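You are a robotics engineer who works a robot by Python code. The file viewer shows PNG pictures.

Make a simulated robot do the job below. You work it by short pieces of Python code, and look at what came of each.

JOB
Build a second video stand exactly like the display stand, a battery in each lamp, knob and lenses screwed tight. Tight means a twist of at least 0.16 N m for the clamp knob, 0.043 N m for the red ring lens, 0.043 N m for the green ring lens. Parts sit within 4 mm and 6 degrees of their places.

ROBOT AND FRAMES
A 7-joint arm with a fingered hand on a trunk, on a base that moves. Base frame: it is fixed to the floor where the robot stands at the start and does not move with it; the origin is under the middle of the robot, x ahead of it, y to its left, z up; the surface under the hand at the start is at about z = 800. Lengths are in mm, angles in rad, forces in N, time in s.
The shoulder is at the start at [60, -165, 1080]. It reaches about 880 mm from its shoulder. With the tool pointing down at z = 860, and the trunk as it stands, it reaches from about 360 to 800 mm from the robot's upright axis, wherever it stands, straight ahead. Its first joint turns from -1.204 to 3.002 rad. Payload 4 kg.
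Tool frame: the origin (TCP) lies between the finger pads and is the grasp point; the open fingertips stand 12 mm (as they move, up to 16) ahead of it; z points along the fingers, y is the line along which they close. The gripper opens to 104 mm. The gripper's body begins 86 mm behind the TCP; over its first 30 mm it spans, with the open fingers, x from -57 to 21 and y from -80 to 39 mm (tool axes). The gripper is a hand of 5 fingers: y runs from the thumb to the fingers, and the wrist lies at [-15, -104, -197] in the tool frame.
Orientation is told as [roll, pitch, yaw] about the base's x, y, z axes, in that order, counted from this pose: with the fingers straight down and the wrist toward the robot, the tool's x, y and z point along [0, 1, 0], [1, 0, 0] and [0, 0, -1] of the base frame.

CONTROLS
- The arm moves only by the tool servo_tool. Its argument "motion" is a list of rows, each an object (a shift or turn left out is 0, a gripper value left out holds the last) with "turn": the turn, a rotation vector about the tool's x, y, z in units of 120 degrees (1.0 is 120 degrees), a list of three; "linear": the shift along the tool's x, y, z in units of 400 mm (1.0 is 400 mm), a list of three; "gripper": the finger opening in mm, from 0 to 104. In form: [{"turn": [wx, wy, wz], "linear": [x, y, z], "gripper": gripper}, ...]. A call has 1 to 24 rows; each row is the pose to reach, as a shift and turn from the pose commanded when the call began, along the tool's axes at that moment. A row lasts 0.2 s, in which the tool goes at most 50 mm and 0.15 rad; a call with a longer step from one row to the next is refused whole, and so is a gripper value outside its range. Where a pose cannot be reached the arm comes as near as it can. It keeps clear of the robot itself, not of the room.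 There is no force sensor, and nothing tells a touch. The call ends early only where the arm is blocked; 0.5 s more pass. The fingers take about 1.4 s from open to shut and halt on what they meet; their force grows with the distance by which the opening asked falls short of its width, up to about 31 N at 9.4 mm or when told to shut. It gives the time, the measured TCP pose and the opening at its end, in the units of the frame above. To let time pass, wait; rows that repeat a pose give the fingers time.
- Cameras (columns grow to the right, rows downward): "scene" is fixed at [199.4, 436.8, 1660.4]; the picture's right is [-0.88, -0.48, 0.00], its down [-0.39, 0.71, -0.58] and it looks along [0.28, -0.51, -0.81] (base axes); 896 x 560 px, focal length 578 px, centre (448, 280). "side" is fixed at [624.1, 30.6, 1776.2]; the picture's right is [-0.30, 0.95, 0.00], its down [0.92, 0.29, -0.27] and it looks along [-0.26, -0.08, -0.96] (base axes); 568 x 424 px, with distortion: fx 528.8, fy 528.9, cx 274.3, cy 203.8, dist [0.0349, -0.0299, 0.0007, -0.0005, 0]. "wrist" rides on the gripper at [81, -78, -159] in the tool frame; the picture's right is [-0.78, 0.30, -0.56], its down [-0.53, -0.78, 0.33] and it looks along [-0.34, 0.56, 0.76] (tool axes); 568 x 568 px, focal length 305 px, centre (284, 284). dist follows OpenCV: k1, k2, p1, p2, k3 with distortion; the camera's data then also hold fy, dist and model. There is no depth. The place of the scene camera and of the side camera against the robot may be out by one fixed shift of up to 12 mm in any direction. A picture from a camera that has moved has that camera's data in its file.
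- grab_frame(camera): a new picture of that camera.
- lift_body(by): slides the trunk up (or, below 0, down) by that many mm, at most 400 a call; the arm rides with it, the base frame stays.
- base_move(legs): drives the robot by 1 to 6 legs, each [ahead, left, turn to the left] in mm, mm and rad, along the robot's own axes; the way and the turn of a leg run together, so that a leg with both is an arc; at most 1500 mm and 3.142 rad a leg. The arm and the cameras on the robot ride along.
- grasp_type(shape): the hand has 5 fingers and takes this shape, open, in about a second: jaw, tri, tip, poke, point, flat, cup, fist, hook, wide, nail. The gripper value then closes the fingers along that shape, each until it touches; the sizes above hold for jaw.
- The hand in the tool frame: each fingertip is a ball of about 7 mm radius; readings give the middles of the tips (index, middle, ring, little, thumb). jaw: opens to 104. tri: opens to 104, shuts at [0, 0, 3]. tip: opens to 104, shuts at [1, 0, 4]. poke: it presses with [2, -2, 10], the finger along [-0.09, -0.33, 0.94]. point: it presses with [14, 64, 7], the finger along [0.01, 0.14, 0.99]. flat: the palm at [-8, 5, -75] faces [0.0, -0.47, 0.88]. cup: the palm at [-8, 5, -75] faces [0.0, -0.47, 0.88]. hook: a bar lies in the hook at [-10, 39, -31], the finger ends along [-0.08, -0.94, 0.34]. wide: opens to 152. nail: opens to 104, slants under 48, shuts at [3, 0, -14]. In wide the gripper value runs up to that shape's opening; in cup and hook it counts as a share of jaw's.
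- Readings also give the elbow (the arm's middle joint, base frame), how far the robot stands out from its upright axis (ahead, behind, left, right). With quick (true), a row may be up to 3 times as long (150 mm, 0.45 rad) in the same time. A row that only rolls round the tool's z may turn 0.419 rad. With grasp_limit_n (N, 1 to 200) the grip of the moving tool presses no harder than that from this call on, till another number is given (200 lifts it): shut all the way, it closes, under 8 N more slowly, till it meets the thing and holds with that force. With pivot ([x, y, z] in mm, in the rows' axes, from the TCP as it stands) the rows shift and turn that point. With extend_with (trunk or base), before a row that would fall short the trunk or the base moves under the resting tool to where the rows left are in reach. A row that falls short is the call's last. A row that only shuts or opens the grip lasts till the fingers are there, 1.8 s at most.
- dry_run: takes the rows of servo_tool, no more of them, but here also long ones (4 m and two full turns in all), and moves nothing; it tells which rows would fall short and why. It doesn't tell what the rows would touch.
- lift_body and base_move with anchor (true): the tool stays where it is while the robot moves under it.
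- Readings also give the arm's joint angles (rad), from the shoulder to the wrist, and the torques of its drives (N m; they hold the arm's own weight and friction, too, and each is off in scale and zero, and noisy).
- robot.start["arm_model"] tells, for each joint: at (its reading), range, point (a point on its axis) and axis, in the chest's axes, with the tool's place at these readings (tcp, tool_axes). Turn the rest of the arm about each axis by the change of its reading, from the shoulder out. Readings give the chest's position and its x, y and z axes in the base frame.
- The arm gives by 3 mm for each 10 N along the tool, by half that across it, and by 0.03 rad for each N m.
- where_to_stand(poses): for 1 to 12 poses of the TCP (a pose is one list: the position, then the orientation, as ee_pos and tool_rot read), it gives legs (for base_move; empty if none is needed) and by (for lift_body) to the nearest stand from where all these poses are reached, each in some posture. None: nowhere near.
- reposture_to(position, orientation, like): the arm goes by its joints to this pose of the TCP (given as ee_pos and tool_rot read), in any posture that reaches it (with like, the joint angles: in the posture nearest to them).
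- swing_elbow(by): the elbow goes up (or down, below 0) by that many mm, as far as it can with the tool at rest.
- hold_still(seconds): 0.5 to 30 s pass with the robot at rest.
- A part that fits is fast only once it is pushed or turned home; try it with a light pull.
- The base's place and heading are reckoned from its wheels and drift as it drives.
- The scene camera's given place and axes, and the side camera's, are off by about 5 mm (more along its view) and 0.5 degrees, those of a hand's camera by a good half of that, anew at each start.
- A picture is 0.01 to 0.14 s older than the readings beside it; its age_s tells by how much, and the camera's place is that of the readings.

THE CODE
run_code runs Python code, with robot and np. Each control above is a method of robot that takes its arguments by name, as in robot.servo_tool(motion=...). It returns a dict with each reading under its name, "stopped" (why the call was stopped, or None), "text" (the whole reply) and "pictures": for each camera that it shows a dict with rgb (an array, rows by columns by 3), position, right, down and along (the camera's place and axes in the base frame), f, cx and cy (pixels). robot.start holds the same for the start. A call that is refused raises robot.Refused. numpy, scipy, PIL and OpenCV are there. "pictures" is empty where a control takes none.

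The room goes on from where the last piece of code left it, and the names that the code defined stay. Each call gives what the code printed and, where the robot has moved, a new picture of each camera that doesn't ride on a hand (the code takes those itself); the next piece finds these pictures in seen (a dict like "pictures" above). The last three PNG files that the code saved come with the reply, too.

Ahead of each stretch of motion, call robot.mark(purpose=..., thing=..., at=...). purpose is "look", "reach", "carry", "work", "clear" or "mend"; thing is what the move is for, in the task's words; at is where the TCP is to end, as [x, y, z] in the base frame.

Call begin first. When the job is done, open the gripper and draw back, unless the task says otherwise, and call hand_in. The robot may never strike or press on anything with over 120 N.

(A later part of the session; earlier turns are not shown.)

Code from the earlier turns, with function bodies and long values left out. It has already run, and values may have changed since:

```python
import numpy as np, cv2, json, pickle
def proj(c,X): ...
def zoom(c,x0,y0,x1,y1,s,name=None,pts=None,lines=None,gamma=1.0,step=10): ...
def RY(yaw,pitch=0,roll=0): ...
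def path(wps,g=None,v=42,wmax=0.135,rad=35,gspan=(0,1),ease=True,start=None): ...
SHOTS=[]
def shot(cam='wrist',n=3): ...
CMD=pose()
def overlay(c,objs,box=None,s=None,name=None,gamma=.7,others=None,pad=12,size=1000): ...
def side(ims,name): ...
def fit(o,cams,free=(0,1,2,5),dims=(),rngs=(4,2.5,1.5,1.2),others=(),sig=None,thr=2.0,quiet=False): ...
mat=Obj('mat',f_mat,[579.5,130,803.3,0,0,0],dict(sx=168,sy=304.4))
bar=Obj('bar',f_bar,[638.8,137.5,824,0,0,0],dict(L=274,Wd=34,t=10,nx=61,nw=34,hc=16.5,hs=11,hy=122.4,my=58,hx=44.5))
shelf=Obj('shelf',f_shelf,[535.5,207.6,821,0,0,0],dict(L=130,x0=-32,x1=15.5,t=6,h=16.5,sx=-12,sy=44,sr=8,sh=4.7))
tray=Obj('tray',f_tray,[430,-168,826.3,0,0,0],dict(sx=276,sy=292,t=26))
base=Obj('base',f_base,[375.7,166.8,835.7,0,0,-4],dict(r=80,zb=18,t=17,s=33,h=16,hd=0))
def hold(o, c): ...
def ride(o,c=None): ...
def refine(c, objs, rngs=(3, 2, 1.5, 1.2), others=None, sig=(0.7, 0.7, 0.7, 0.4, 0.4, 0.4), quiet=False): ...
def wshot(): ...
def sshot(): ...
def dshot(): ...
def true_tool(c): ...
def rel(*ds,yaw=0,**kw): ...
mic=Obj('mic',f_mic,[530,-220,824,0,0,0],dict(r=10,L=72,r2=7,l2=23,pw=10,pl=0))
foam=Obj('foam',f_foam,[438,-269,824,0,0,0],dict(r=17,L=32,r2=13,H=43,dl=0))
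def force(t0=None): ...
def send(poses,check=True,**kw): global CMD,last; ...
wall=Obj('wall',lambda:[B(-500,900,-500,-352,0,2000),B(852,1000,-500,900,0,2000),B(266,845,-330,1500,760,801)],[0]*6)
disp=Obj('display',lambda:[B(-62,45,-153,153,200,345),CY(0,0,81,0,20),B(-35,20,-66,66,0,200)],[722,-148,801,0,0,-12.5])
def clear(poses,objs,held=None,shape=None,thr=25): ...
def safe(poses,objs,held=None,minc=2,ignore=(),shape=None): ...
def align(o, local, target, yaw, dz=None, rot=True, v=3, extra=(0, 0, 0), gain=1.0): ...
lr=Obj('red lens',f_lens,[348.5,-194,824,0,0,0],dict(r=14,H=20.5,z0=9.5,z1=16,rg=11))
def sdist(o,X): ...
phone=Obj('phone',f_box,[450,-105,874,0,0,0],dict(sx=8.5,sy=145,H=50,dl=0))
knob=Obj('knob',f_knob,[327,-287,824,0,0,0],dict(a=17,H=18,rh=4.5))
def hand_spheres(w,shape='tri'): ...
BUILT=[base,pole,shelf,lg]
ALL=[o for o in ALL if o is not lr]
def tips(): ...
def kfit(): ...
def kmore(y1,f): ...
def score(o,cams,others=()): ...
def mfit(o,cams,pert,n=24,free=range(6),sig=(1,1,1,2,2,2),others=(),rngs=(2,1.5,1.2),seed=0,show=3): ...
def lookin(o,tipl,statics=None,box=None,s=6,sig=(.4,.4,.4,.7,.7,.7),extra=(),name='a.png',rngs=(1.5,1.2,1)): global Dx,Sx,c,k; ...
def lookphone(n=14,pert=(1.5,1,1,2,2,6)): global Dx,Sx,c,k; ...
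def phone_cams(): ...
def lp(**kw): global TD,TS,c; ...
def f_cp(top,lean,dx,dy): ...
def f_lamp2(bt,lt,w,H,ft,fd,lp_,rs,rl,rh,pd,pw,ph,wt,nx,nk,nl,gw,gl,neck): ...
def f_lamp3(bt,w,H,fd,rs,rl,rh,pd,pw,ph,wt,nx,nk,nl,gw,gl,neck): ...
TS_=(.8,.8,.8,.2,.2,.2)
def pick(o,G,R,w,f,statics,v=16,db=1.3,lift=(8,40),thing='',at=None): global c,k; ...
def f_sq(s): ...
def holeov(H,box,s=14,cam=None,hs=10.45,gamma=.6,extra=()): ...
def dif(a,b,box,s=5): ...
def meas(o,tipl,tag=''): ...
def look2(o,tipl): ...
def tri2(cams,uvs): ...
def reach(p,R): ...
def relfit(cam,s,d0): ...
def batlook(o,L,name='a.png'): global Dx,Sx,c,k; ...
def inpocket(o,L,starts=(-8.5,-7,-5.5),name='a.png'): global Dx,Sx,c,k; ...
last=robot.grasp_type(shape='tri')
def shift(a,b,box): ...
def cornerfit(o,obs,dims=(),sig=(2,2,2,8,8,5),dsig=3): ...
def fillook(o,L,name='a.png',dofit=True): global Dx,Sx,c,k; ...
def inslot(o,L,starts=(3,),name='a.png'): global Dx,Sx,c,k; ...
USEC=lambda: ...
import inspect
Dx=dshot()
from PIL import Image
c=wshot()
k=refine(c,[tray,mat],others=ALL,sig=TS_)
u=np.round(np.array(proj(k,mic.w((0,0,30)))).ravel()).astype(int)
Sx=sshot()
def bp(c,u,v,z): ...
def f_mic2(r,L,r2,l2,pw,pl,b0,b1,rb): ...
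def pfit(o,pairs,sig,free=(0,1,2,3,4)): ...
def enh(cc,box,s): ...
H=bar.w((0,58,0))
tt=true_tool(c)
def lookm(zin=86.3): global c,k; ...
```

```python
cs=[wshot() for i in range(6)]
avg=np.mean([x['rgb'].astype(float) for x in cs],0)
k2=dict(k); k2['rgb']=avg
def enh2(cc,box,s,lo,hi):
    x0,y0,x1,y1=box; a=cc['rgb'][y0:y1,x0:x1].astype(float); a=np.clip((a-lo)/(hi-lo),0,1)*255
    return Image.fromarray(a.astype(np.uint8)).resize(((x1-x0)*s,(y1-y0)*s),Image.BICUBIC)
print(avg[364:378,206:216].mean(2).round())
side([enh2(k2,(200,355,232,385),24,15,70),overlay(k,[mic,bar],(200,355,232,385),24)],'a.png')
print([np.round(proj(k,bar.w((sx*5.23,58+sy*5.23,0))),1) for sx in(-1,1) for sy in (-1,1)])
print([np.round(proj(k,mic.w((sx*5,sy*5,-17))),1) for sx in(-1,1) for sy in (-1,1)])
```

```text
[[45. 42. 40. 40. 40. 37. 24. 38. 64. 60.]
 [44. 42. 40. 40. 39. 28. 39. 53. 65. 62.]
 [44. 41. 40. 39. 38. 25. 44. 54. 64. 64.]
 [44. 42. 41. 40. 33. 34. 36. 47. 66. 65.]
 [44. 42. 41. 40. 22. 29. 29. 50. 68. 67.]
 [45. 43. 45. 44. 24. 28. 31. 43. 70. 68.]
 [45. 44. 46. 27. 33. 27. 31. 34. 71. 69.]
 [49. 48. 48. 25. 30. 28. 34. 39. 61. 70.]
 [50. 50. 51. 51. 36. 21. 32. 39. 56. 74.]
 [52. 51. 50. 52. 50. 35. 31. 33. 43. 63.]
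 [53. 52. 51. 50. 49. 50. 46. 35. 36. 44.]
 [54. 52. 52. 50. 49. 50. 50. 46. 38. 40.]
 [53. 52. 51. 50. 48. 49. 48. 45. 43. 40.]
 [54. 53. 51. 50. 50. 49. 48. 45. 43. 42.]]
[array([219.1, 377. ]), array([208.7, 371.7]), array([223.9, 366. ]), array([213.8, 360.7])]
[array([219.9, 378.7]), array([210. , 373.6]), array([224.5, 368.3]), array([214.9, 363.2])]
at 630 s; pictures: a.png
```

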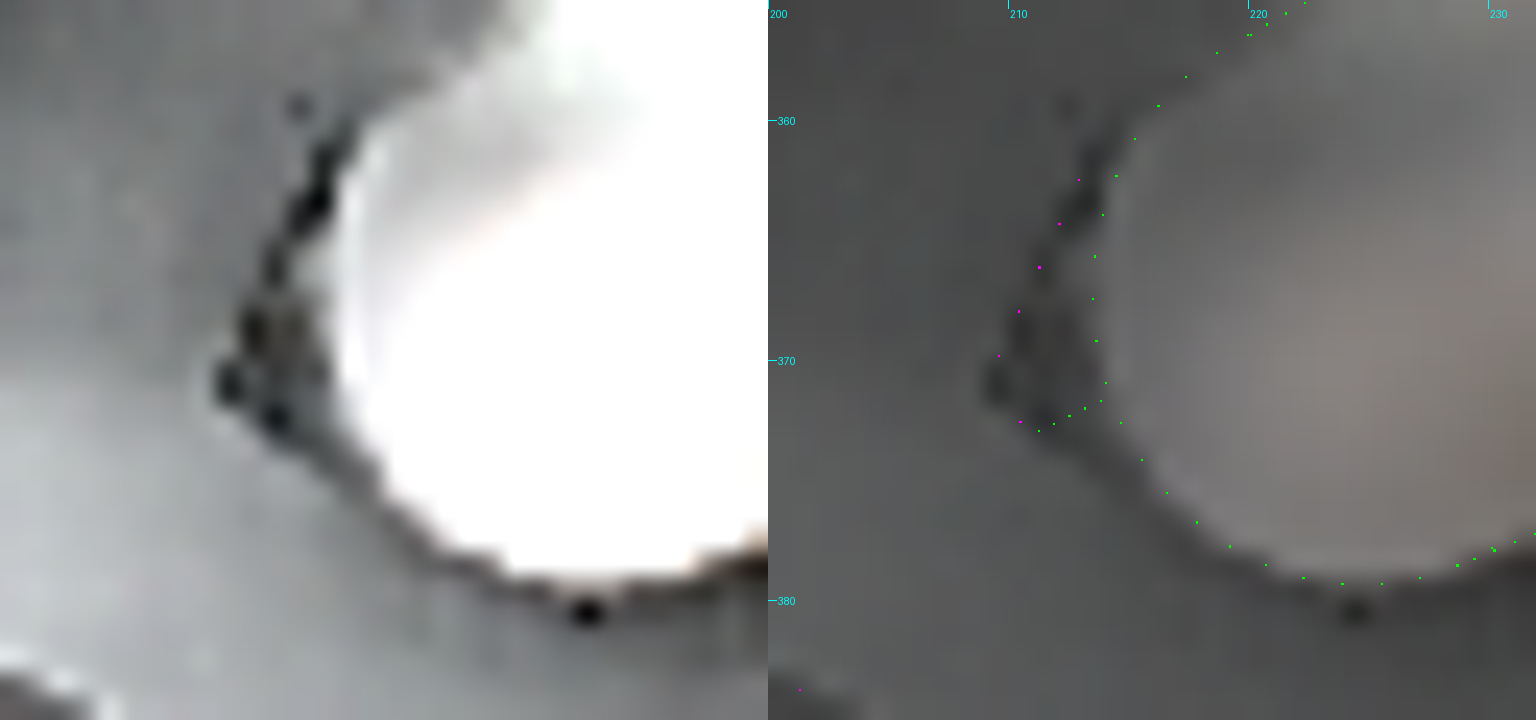

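```python
hold(mic,c)
rel((0.5,1.5,-0.3),(0.5,1.5,-5),v=2.5,rad=1)
lookm()
```

```text
in hand mic [-4.76 -2.09 86.24] [-2.61  2.3  -0.96]
 t 631.4 pos [ 382.6  229.6 1122.3] rpy [ 1.32 -2.29 -6.76] | meas-cmd [ 1.85 -0.37 -0.37] [ 0.15  0.53 -0.  ] | open 2.3 elbow [212.2, -91.2, 1339.5]
Traceback (most recent call last):
  File "code282", line 3, in <module>
    lookm()
    ~~~~~^^
  File "code279", line 4, in lookm
    c=wshot(); st=[bar,knob,base,shelf,lr,mat]
  File "code25", line 11, in wshot
    c=shot('wrist'); c['cmd']=CMD; return handmask(fixshot(c))
TypeError: 'numpy.ndarray' object is not callable
at 631 s; pictures: scene, side
```

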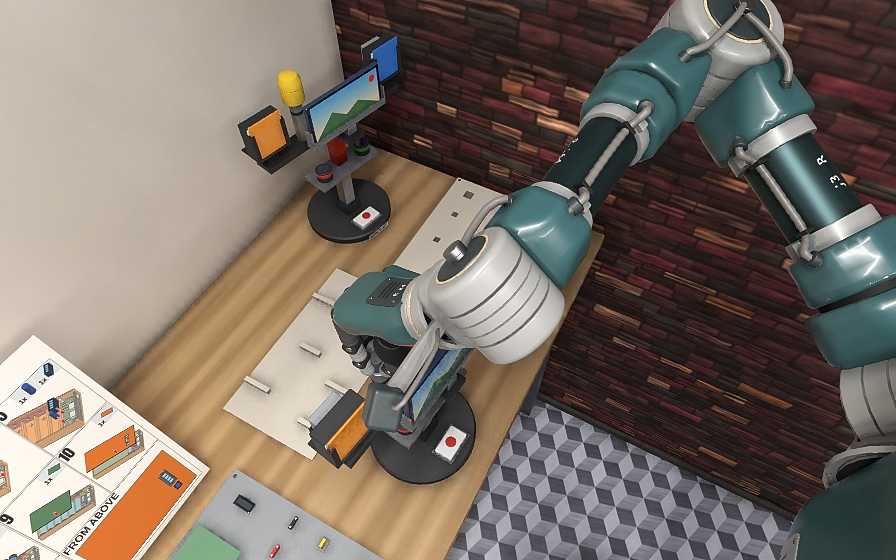

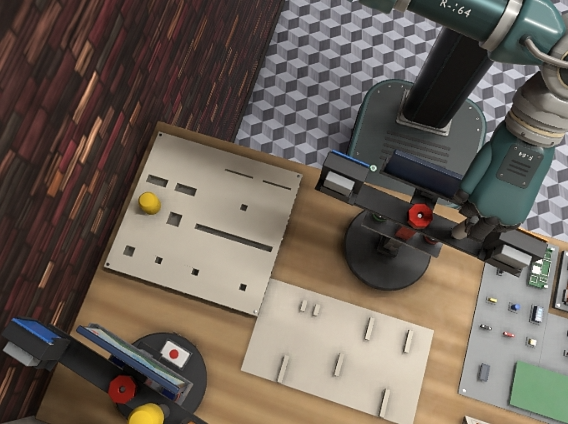

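```python
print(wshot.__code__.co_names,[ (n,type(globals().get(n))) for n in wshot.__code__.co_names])
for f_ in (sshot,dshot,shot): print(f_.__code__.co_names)
import dis; dis.dis(wshot); dis.dis(sshot)
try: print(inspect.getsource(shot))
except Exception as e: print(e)
users=[n for n,f_ in globals().items() if hasattr(f_,'__code__') and 'avg' in f_.__code__.co_names]; print(users)
```

```text
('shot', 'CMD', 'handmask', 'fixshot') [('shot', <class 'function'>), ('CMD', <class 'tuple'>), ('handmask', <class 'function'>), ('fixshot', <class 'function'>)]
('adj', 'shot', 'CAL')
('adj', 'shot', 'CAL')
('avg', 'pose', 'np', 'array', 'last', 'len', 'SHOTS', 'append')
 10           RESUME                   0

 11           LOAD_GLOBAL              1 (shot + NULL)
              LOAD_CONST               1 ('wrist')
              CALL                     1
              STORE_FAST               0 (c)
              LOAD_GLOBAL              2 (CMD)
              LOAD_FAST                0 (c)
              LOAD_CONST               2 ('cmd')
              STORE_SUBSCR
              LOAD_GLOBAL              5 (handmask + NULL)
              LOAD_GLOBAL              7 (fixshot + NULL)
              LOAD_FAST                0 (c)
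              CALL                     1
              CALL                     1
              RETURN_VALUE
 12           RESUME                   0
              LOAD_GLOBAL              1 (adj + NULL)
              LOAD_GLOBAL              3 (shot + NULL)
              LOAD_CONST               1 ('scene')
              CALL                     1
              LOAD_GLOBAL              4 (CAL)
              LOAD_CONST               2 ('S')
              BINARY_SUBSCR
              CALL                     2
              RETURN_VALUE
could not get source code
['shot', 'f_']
at 631 s; pictures: none, as the robot has not moved
```

```python
dis.dis(shot); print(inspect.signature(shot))
s_=SHOTS[-1]; print({k_:(type(v),getattr(v,'dtype',None),getattr(v,'shape',None)) for k_,v in s_.items()})
s2=[x for x in SHOTS if x.get('cam')=='side'][-1]; print({k_:(type(v),getattr(v,'dtype',None),getattr(v,'shape',None)) for k_,v in s2.items()})
r=robot.grab_frame(camera='wrist'); print(r.keys(),{k_:(type(v),getattr(v,'dtype',None)) for k_,v in r['pictures']['wrist'].items()})
import linecache
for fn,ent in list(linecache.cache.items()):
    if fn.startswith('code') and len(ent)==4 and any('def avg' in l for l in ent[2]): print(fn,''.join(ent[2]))
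```

```text
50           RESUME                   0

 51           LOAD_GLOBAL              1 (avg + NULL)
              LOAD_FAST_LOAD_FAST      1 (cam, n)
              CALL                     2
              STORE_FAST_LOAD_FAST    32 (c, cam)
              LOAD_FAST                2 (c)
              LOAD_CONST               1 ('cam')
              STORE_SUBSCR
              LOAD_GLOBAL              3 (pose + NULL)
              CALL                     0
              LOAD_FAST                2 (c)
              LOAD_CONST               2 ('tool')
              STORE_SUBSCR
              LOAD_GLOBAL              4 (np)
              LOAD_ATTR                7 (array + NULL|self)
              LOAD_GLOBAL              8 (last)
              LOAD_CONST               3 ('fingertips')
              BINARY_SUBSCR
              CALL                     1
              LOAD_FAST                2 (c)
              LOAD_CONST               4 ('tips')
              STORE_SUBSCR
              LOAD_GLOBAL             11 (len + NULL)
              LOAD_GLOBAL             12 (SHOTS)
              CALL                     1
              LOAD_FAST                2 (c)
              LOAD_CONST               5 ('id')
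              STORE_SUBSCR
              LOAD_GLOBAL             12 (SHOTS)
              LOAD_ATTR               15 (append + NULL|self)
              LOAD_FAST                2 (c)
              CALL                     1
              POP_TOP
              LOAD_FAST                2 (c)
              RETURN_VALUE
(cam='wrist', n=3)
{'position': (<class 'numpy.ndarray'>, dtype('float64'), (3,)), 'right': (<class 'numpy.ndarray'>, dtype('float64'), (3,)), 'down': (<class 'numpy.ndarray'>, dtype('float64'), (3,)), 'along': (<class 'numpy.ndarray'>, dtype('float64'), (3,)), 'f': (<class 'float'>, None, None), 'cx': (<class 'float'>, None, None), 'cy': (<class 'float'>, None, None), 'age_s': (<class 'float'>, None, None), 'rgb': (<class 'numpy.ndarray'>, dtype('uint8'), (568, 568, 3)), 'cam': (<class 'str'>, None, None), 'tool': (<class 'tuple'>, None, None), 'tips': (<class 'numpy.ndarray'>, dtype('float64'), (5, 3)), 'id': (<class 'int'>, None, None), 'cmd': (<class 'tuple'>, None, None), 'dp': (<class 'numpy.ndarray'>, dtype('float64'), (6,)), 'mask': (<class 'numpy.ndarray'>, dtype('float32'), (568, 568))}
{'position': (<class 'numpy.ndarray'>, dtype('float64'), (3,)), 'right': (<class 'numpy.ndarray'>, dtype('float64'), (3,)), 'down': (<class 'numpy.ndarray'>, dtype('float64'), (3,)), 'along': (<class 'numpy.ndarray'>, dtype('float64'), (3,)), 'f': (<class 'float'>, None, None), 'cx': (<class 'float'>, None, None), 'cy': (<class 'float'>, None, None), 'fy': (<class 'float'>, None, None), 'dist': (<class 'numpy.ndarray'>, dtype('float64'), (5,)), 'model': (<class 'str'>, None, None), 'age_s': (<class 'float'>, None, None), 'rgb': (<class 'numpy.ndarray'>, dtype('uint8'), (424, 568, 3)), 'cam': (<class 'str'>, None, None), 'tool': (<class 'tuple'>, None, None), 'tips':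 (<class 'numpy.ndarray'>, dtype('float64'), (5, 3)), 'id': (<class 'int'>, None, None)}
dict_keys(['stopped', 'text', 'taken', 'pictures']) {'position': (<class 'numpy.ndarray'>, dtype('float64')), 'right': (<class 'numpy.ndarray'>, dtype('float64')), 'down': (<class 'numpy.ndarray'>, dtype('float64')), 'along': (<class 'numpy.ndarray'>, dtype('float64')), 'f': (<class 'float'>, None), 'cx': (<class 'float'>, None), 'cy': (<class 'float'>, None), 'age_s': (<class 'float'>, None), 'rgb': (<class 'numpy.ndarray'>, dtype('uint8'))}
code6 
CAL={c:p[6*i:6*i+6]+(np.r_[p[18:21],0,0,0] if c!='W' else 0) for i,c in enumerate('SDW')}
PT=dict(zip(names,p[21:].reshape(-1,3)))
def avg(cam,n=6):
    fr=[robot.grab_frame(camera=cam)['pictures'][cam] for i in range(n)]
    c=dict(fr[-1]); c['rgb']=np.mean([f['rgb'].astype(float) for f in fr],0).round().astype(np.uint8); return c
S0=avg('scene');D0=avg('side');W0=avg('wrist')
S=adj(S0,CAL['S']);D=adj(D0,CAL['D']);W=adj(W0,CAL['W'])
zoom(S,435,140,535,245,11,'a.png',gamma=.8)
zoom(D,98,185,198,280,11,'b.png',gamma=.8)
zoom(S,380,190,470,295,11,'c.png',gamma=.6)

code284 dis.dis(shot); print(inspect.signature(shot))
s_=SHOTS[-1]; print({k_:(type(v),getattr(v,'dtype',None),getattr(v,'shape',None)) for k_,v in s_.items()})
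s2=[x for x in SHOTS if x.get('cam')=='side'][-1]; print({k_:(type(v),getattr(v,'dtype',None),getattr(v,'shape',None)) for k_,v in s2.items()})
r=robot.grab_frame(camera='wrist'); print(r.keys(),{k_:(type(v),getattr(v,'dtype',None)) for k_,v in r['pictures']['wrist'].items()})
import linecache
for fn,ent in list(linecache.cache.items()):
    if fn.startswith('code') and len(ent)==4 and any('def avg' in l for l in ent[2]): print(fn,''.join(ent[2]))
at 631 s; pictures: none, as the robot has not moved
```

```python
def avg(cam,n=6):
    fr=[robot.grab_frame(camera=cam)['pictures'][cam] for i in range(n)]
    c=dict(fr[-1]); c['rgb']=np.mean([f['rgb'].astype(float) for f in fr],0).round().astype(np.uint8); return c
lookm()
```

```text
dp [ 1.37 -1.92 -1.76  0.17  0.12  0.16]
[ 385.23  224.78 1034.86   -1.08   -0.53   -7.38] tip [ 385.34  224.44 1017.87] H [ 385.15  225.2  1024.3 ] tcp [ 383.5   227.75 1121.21] cmd [ 380.75  229.97 1122.67] inh [-4.95 -1.09 86.26] F [-0.86 -0.38  1.87]
   tips [  8.5   4.    4.9  -9.   10.2   3.7  -1.  -11.5   3. ] open 2.3 torq [12.93, -2.56, 7.06, -3.14, -0.79, -0.06, 0.18]
at 631 s; pictures: a.png
```

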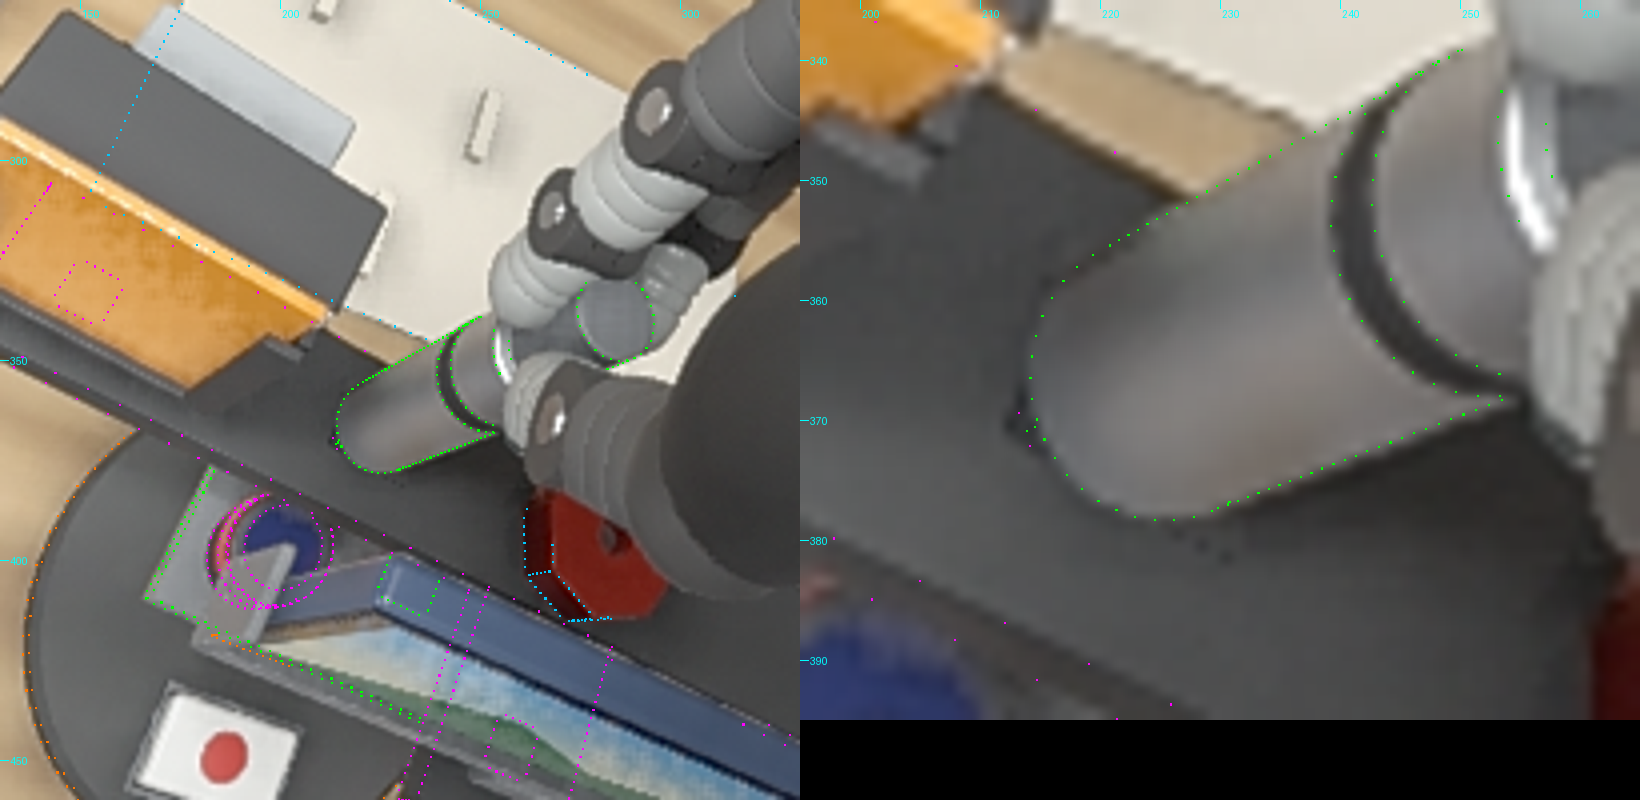

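```python
hold(mic,c)
robot.mark(purpose='work',thing='microphone',at=[385.0,226.0,1110.0])
rel((0.6,-0.6,-5),(0.8,-0.9,-14),v=3,rad=1)
lookm()
```

```text
in hand mic [-4.95 -1.09 86.26] [-2.58  1.54 -0.86]
 t 633.0 pos [ 383.2  228.  1111.2] rpy [ 1.32 -2.29 -6.76] | meas-cmd [ 1.65 -1.07  2.53] [ 0.15  0.53 -0.  ] | open 3.2 elbow [211.4, -91.6, 1330.8]
dp [ 0.94 -1.38 -1.53  0.21  0.01  0.1 ]
[ 385.42  224.39 1022.08   -0.18    0.44   -7.41] tip [ 385.29  224.36 1005.08] H [ 385.15  225.2  1024.3 ] tcp [ 384.88  226.39 1108.42] cmd [ 381.55  229.07 1108.67] inh [-4.19 -2.59 86.22] F [-0.43 -0.91  3.97]
   tips [  8.9   4.5   4.3  -9.   10.2   3.7  -1.  -11.5   3. ] open 3.2 torq [12.08, -2.94, 6.3, -2.71, -0.46, 0.11, 0.18]
at 633 s; pictures: scene, side, a.png
```

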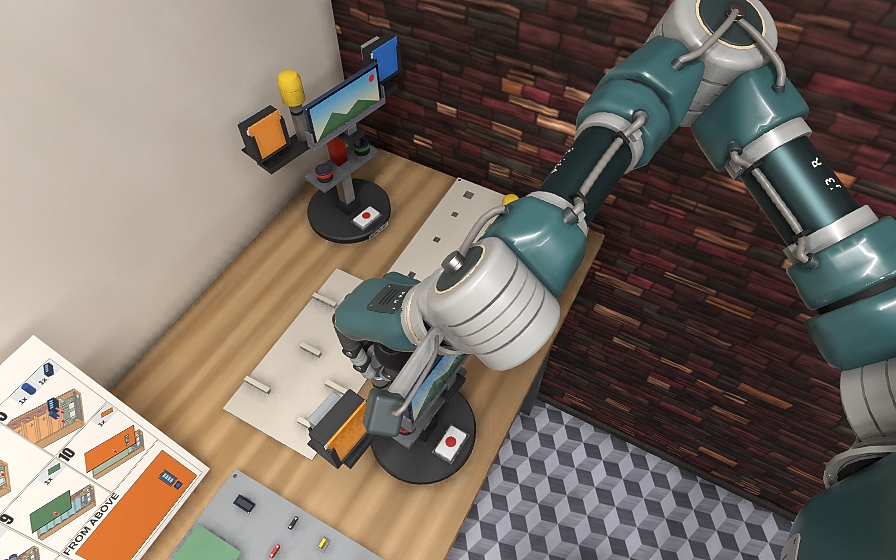

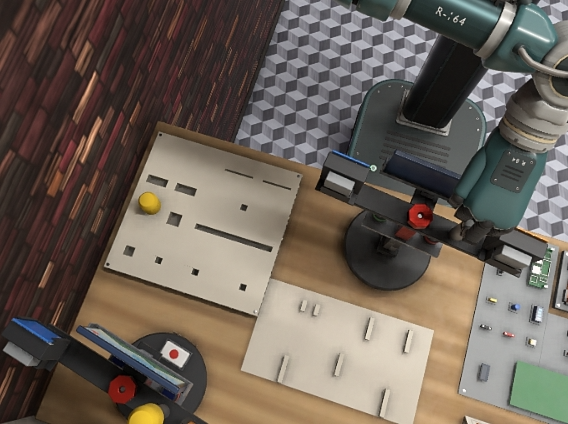

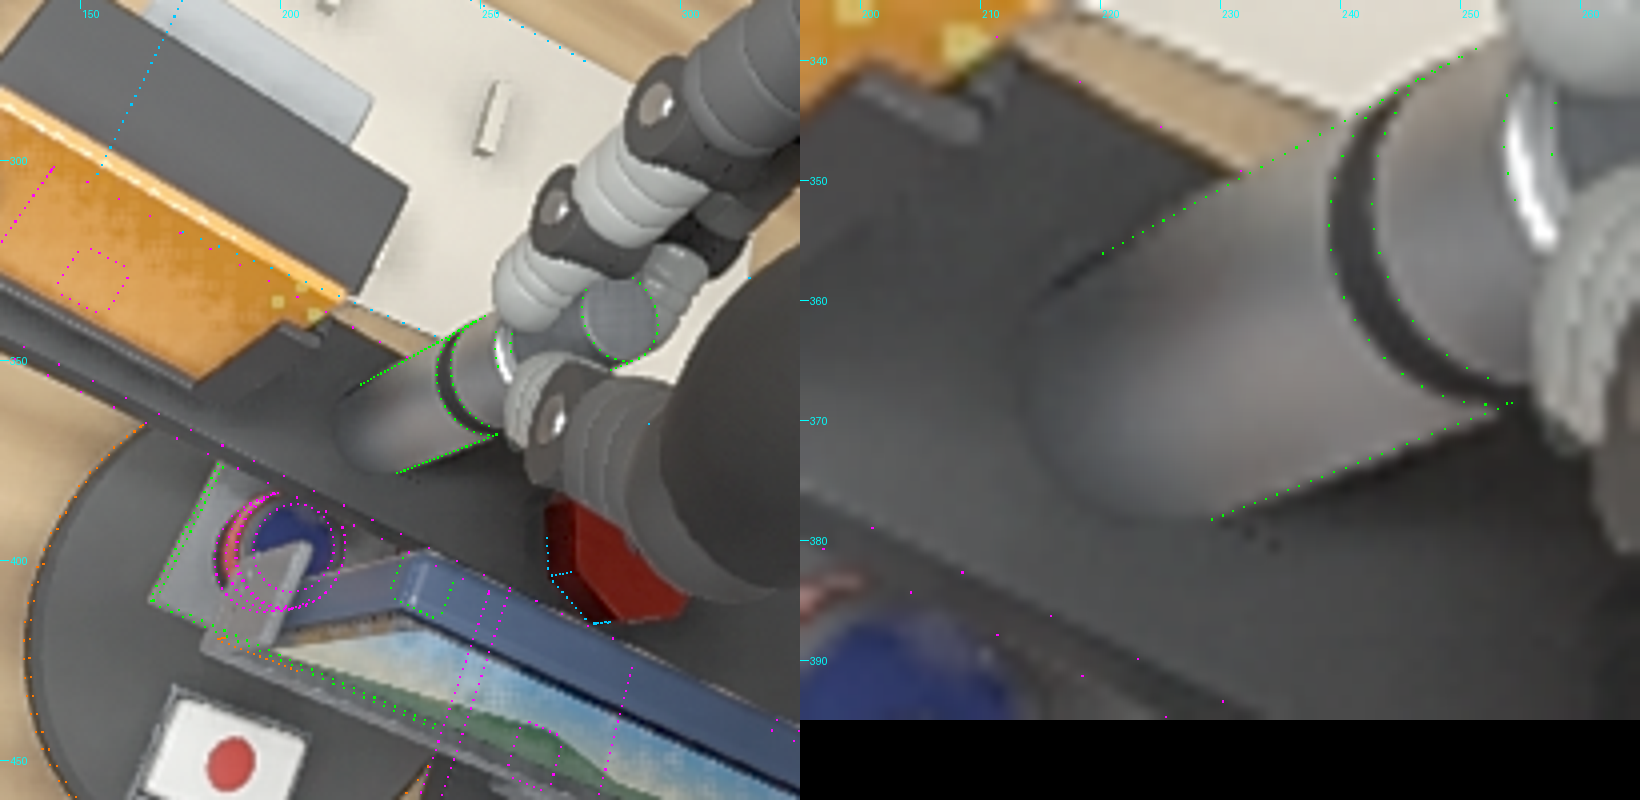

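```python
cA=c; kA=k; zA=last['ee_pos'][2]
rel((0,0,-6.5),v=2.5)
lookm(); print('dz',last['ee_pos'][2]-zA)
side([zoom(kA,195,315,305,395,8,gamma=.7),zoom(k,195,315,305,395,8,gamma=.7)],'a.png')
```

```text
t 634.1 pos [ 384.2  228.8 1109.3] rpy [ 1.43 -3.04 -6.82] | meas-cmd [ 2.65 -0.27  7.13] [ 0.18 -0.23 -0.05] | open 3.1 elbow [214.4, -91.6, 1330.3]
dp [ 0.74 -2.06 -1.37  0.35  0.08  0.16]
[ 385.43  224.37 1021.68   -0.09    0.57   -7.51] tip [ 385.26  224.36 1004.68] H [ 385.15  225.2  1024.3 ] tcp [ 384.81  226.42 1108.  ] cmd [ 381.55  229.07 1102.17] inh [-4.68 -3.44 86.15] F [-0.97 -3.33 14.96]
   tips [  8.9   4.5   4.3  -9.5  10.2   2.7  -1.  -11.5   3. ] open 3.1 torq [7.38, -4.3, 2.85, -1.44, 0.81, 0.66, 0.17]
dz -1.900000000000091
at 634 s; pictures: scene, side, a.png
```

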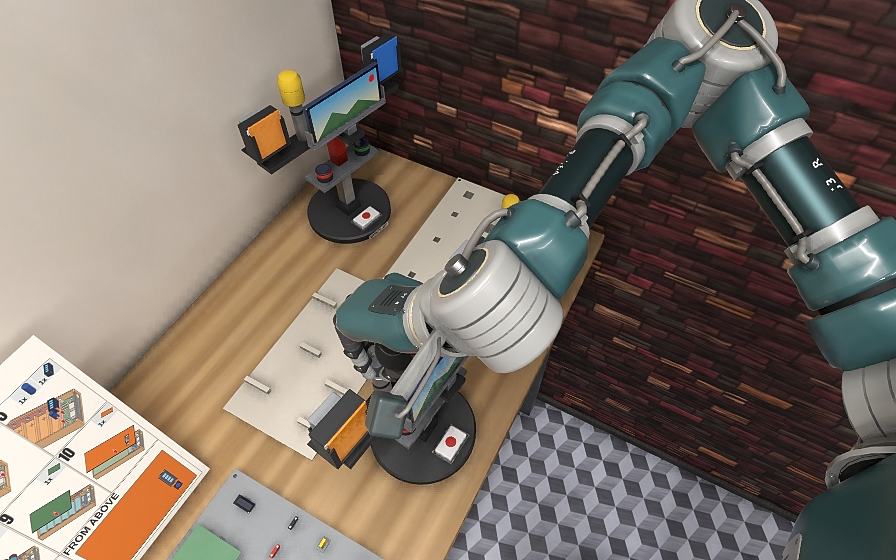

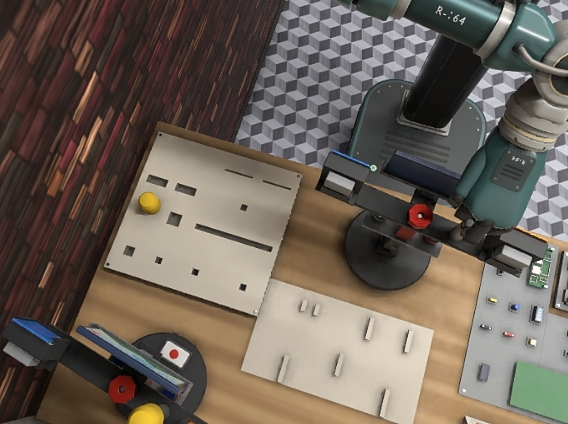

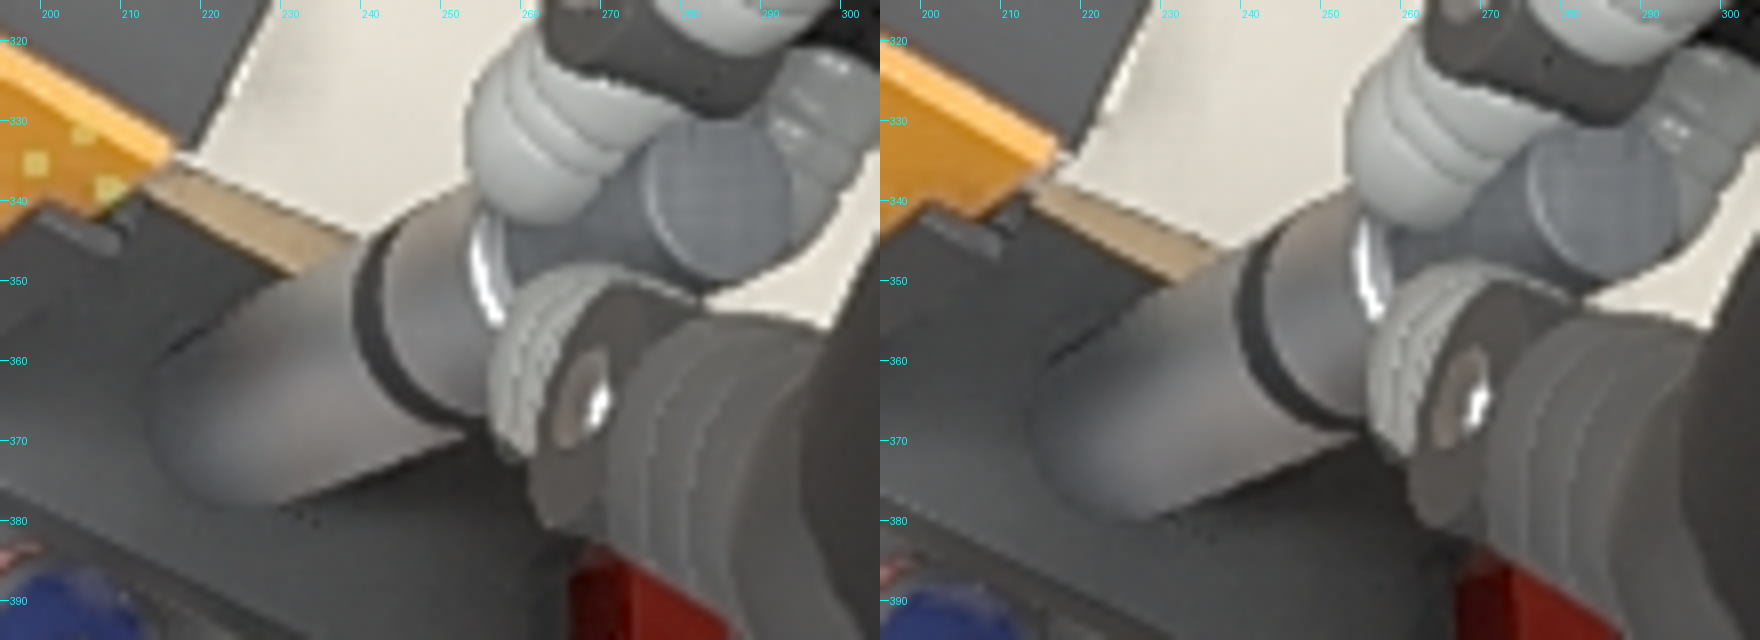

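```python
cB=c; kB=k
rel((0,0,1113.6-CMD[0][2]),v=3)
lookm()
side([zoom(kA,195,315,305,395,8,gamma=.7),zoom(k,195,315,305,395,8,gamma=.7)],'a.png')
```

```text
t 635.2 pos [ 383.9  227.6 1110.4] rpy [ 1.38 -2.41 -6.76] | meas-cmd [ 2.35 -1.47 -3.2 ] [ 0.19  0.41 -0.  ] | open 2.5 elbow [210.9, -92.7, 1331.7]
dp [ 1.03 -1.19 -1.12  0.13  0.15  0.09]
[ 385.27  224.62 1023.06   -0.16    0.22   -7.57] tip [ 385.2   224.58 1006.06] H [ 385.15  225.2  1024.3 ] tcp [ 384.62  226.5  1109.39] cmd [ 381.55  229.07 1113.6 ] inh [-3.96 -2.45 86.23] F [ 1.35 -0.44 -6.57]
   tips [  8.9   4.5   4.3  -8.6   9.6   3.8  -1.  -11.5   3. ] open 2.5 torq [16.19, -2.09, 10.19, -3.2, -1.49, 0.3, 0.31]
at 635 s; pictures: scene, side, a.png
```

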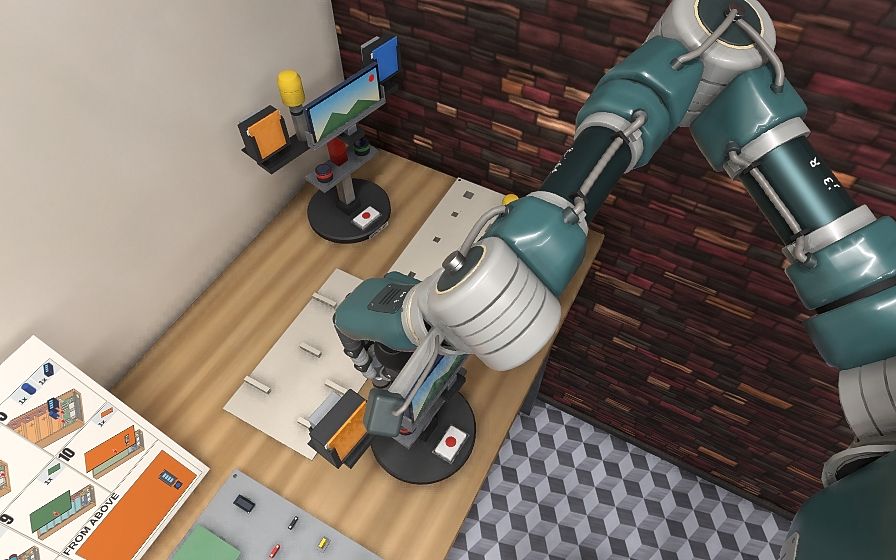

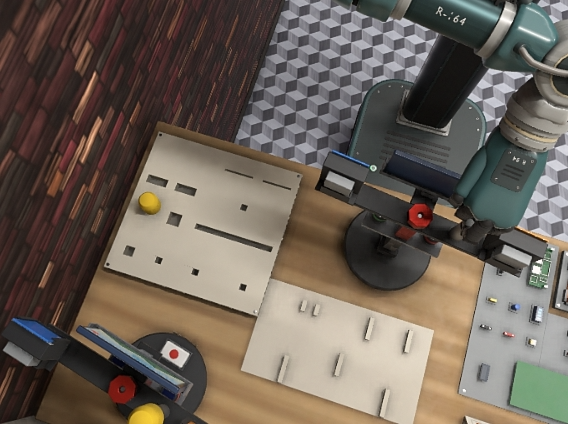

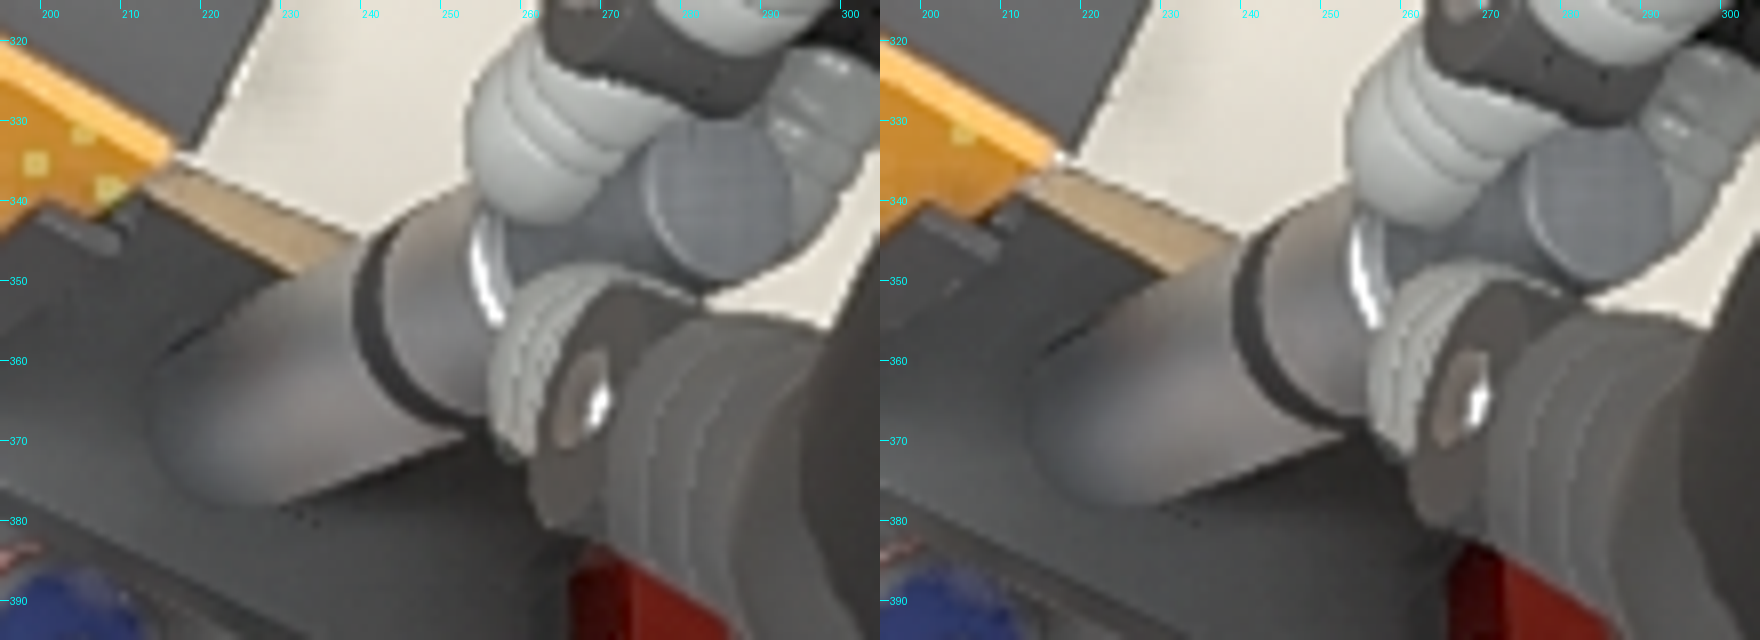

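```python
mic.pose=np.array([385.2,224.9,1023.3,0,0,-6.8]); BUILT.append(mic)
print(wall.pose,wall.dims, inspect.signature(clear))
import linecache
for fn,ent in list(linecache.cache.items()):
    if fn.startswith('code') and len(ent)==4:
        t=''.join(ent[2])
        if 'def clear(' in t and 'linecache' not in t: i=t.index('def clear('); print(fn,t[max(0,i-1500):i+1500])
for yw in (0,-15,-30,-45,-60,-90):
    R=RY(yw); print(yw,end=' ')
    clear([(np.array([438.8,-269.1,z]),R,52) for z in (890,855)],[wall])
```

```text
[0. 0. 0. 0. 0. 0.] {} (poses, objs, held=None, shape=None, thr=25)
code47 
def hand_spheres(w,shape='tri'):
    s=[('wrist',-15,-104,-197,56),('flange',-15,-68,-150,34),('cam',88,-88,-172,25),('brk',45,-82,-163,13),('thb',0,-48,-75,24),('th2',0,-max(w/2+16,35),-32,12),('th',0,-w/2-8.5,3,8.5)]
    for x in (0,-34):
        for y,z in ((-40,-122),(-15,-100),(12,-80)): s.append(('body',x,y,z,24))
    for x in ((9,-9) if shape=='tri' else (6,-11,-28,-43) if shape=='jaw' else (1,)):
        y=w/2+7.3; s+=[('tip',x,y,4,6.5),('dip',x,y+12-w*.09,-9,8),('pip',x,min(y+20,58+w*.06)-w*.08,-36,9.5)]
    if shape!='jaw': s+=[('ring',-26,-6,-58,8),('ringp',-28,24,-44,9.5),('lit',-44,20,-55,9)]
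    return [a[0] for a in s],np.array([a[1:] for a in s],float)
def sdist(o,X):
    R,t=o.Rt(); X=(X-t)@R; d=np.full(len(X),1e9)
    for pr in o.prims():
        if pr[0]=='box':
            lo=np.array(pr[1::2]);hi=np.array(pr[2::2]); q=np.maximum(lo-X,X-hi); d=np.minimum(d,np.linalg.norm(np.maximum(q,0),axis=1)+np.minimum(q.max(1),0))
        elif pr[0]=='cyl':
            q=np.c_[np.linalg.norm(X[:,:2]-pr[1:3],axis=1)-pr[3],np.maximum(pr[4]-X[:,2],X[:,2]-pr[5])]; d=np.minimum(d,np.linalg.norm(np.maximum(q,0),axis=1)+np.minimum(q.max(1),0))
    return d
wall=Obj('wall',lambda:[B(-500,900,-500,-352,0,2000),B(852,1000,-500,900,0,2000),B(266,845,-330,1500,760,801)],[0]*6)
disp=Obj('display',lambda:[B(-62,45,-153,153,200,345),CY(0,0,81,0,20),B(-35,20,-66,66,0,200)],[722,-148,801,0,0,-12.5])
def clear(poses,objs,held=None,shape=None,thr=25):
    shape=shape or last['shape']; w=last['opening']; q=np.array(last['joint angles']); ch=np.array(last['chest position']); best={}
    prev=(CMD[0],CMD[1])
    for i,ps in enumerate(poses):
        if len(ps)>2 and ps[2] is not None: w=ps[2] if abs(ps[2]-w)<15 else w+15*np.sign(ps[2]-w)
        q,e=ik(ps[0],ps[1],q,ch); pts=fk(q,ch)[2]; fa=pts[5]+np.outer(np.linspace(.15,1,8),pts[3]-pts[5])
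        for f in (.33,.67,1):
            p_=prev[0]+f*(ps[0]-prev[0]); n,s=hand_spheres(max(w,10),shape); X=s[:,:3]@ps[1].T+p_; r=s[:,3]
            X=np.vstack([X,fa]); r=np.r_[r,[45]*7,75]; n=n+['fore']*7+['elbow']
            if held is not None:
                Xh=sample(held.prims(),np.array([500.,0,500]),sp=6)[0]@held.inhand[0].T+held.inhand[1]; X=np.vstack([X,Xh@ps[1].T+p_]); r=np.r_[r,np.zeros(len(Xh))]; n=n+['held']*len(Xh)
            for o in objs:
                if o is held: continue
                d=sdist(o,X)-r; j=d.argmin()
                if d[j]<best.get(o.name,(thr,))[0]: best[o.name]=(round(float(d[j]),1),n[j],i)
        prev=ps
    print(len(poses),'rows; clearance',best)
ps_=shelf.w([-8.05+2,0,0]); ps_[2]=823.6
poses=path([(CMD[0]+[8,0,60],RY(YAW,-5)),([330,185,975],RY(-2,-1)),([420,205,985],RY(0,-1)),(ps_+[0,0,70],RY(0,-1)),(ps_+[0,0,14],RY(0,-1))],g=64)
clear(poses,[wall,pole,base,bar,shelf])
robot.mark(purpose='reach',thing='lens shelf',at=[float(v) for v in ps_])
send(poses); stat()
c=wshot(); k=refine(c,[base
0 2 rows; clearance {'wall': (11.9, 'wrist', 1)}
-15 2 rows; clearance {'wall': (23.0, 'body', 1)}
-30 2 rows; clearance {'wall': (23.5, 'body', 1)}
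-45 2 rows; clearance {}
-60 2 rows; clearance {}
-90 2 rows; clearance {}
at 635 s; pictures: none, as the robot has not moved
```

```python
YF=-25; RF=RY(YF)
p0=CMD[0].copy(); R_=CMD[1]
up=path([(p0+[0,0,14],R_),(p0+[3,0,40],R_),(np.array([415,120,1168.]),RY(-12)),(np.array([440,-130,1135.]),RY(-20)),(np.array([439,-258,985.]),RF),(np.array([438.5,-268.5,925.]),RF),(np.array([438.5,-268.5,892.]),RF)],v=42,rad=35)
n=len(up); rows=[(p0+[0,0,-1],R_,26)]+[(q[0],q[1],float(np.interp(i,[4,n-6],[26,52]))) for i,q in enumerate(up)]
safe(rows,[o for o in BUILT if o is not mic]+ALL+[disp],minc=8)
safe(rows[2:],[mic],minc=-10)
robot.mark(purpose='clear',thing='microphone',at=[float(x) for x in p0+[3,0,40]])
send(rows[:1],check=False); tips()
robot.mark(purpose='reach',thing='foam cap',at=[438.8,-269.1,855.])
send(rows[1:])
c=wshot(); k=refine(c,[foam,tray,mat],others=ALL,sig=TS_); print(true_tool(c)[0],CMD[0]); tips()
Sx=sshot(); Sx['cam']='scene'; Dx=dshot(); Dx['cam']='side'
u=np.round(np.array(proj(k,foam.w((0,0,20)))).ravel()).astype(int)
side([overlay(k,[foam,tray],(u[0]-60,u[1]-60,u[0]+60,u[1]+60),7),overlay(Sx,[mic,bar],(340,330,440,450),7)],'a.png')
```

```text
19 rows; clearance {'phone': (4.8, 'thip', 0), 'lampA': (16.1, 'tip', 0), 'wall': (23.6, 'body', 17)}
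Traceback (most recent call last):
  File "code290", line 5, in <module>
    safe(rows,[o for o in BUILT if o is not mic]+ALL+[disp],minc=8)
    ~~~~^^^^^^^^^^^^^^^^^^^^^^^^^^^^^^^^^^^^^^^^^^^^^^^^^^^^^^^^^^^
  File "code48", line 8, in safe
    if bad: raise RuntimeError('too close %s; nothing moved'%bad)
            ^^^^^^^^^^^^^^^^^^^^^^^^^^^^^^^^^^^^^^^^^^^^^^^^^^^^^
RuntimeError: too close {'phone': (4.8, 'thip', 0)}; nothing moved
at 635 s; pictures: none, as the robot has not moved
```

```python
rows=[(p0+[0,0,-1],R_,19)]+[(q[0],q[1],float(np.interp(i,[4,n-6],[19,52]))) for i,q in enumerate(up)]
safe(rows,[o for o in BUILT if o is not mic]+ALL+[disp],minc=6)
safe(rows[2:],[mic],minc=-10)
robot.mark(purpose='clear',thing='microphone',at=[float(x) for x in p0+[3,0,40]])
send(rows[:1],check=False); tips()
robot.mark(purpose='reach',thing='foam cap',at=[438.8,-269.1,855.])
send(rows[1:])
c=wshot(); k=refine(c,[foam,tray,mat],others=ALL,sig=TS_); print(true_tool(c)[0],CMD[0]); tips()
Sx=sshot(); Sx['cam']='scene'; Dx=dshot(); Dx['cam']='side'
u=np.round(np.array(proj(k,foam.w((0,0,20)))).ravel()).astype(int)
side([overlay(k,[foam,tray],(u[0]-60,u[1]-60,u[0]+60,u[1]+60),7),overlay(Sx,[mic,bar],(340,330,440,450),7)],'a.png')
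```

```text
19 rows; clearance {'phone': (4.8, 'thip', 0), 'lampA': (16.1, 'tip', 0), 'wall': (23.6, 'body', 17)}
Traceback (most recent call last):
  File "code291", line 2, in <module>
    safe(rows,[o for o in BUILT if o is not mic]+ALL+[disp],minc=6)
    ~~~~^^^^^^^^^^^^^^^^^^^^^^^^^^^^^^^^^^^^^^^^^^^^^^^^^^^^^^^^^^^
  File "code48", line 8, in safe
    if bad: raise RuntimeError('too close %s; nothing moved'%bad)
            ^^^^^^^^^^^^^^^^^^^^^^^^^^^^^^^^^^^^^^^^^^^^^^^^^^^^^
RuntimeError: too close {'phone': (4.8, 'thip', 0)}; nothing moved
at 635 s; pictures: none, as the robot has not moved
```

```python
tp,tR=true_tool(c)
for w in (3,10,14,17,19,22,26):
    nn,s=hand_spheres(w,'tri'); X=s[:,:3]@tR.T+tp; d=sdist(phone,X)-s[:,3]; j=d.argmin(); 
    X2=s[:,:3]@CMD[1].T+CMD[0]; d2=sdist(phone,X2)-s[:,3]
    print(w,nn[j],s[j],round(d[j],1),'(by command',round(d2.min(),1),')')
```

```text
3 th2 [  0. -30. -25.  11.] 12.2 (by command 11.9 )
10 thip [  0.  -20.5  -8.   10. ] 10.6 (by command 8.7 )
14 thip [  0.  -22.5  -8.   10. ] 8.6 (by command 6.9 )
17 thip [  0. -24.  -8.  10.] 7.2 (by command 5.5 )
19 thip [  0. -25.  -8.  10.] 6.2 (by command 4.7 )
22 thip [  0.  -26.5  -8.   10. ] 4.7 (by command 3.4 )
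26 thip [  0.  -28.5  -8.   10. ] 2.8 (by command 1.8 )
at 635 s; pictures: none, as the robot has not moved
```

```python
rows=[(p0+[0,0,-1],R_,17)]+[(q[0],q[1],float(np.interp(i,[4,n-6],[17,52]))) for i,q in enumerate(up)]
safe(rows,[o for o in BUILT if o is not mic]+ALL+[disp],minc=4.5)
safe(rows[2:],[mic],minc=-10)
robot.mark(purpose='clear',thing='microphone',at=[float(x) for x in p0+[3,0,40]])
send(rows[:1],check=False); tips()
robot.mark(purpose='reach',thing='foam cap',at=[438.8,-269.1,855.])
send(rows[1:])
c=wshot(); k=refine(c,[foam,tray,mat],others=ALL,sig=TS_); print(true_tool(c)[0],CMD[0]); tips()
Sx=sshot(); Sx['cam']='scene'; Dx=dshot(); Dx['cam']='side'
u=np.round(np.array(proj(k,foam.w((0,0,20)))).ravel()).astype(int)
side([overlay(k,[foam,tray],(u[0]-60,u[1]-60,u[0]+60,u[1]+60),7),overlay(Sx,[mic,bar],(340,330,440,450),7)],'a.png')
```

```text
19 rows; clearance {'phone': (5.0, 'thip', 0), 'lampA': (16.1, 'tip', 0), 'wall': (23.6, 'body', 17)}
17 rows; clearance {'mic': (4.0, 'th', 0)}
   tips [  9.   16.    4.1  -8.9  16.    3.3   0.7 -17.3   2.9] open 16.5 torq [13.34, -1.83, 7.34, -3.15, -0.76, -0.07, 0.13]
dp [-1.15  0.42 -0.94 -0.    0.    0.07] [('foam', 193), ('tray', 57)]
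[ 436.36 -270.34  888.8 ] [ 438.5 -268.5  892. ]
   tips [  9.2  32.5   3.6  -9.4  33.2   4.    0.3 -34.    2.6] open 50.7 torq [10.59, -0.87, 8.18, -1.4, -0.38, 0.37, 0.19]
at 641 s; pictures: scene, side, a.png
```

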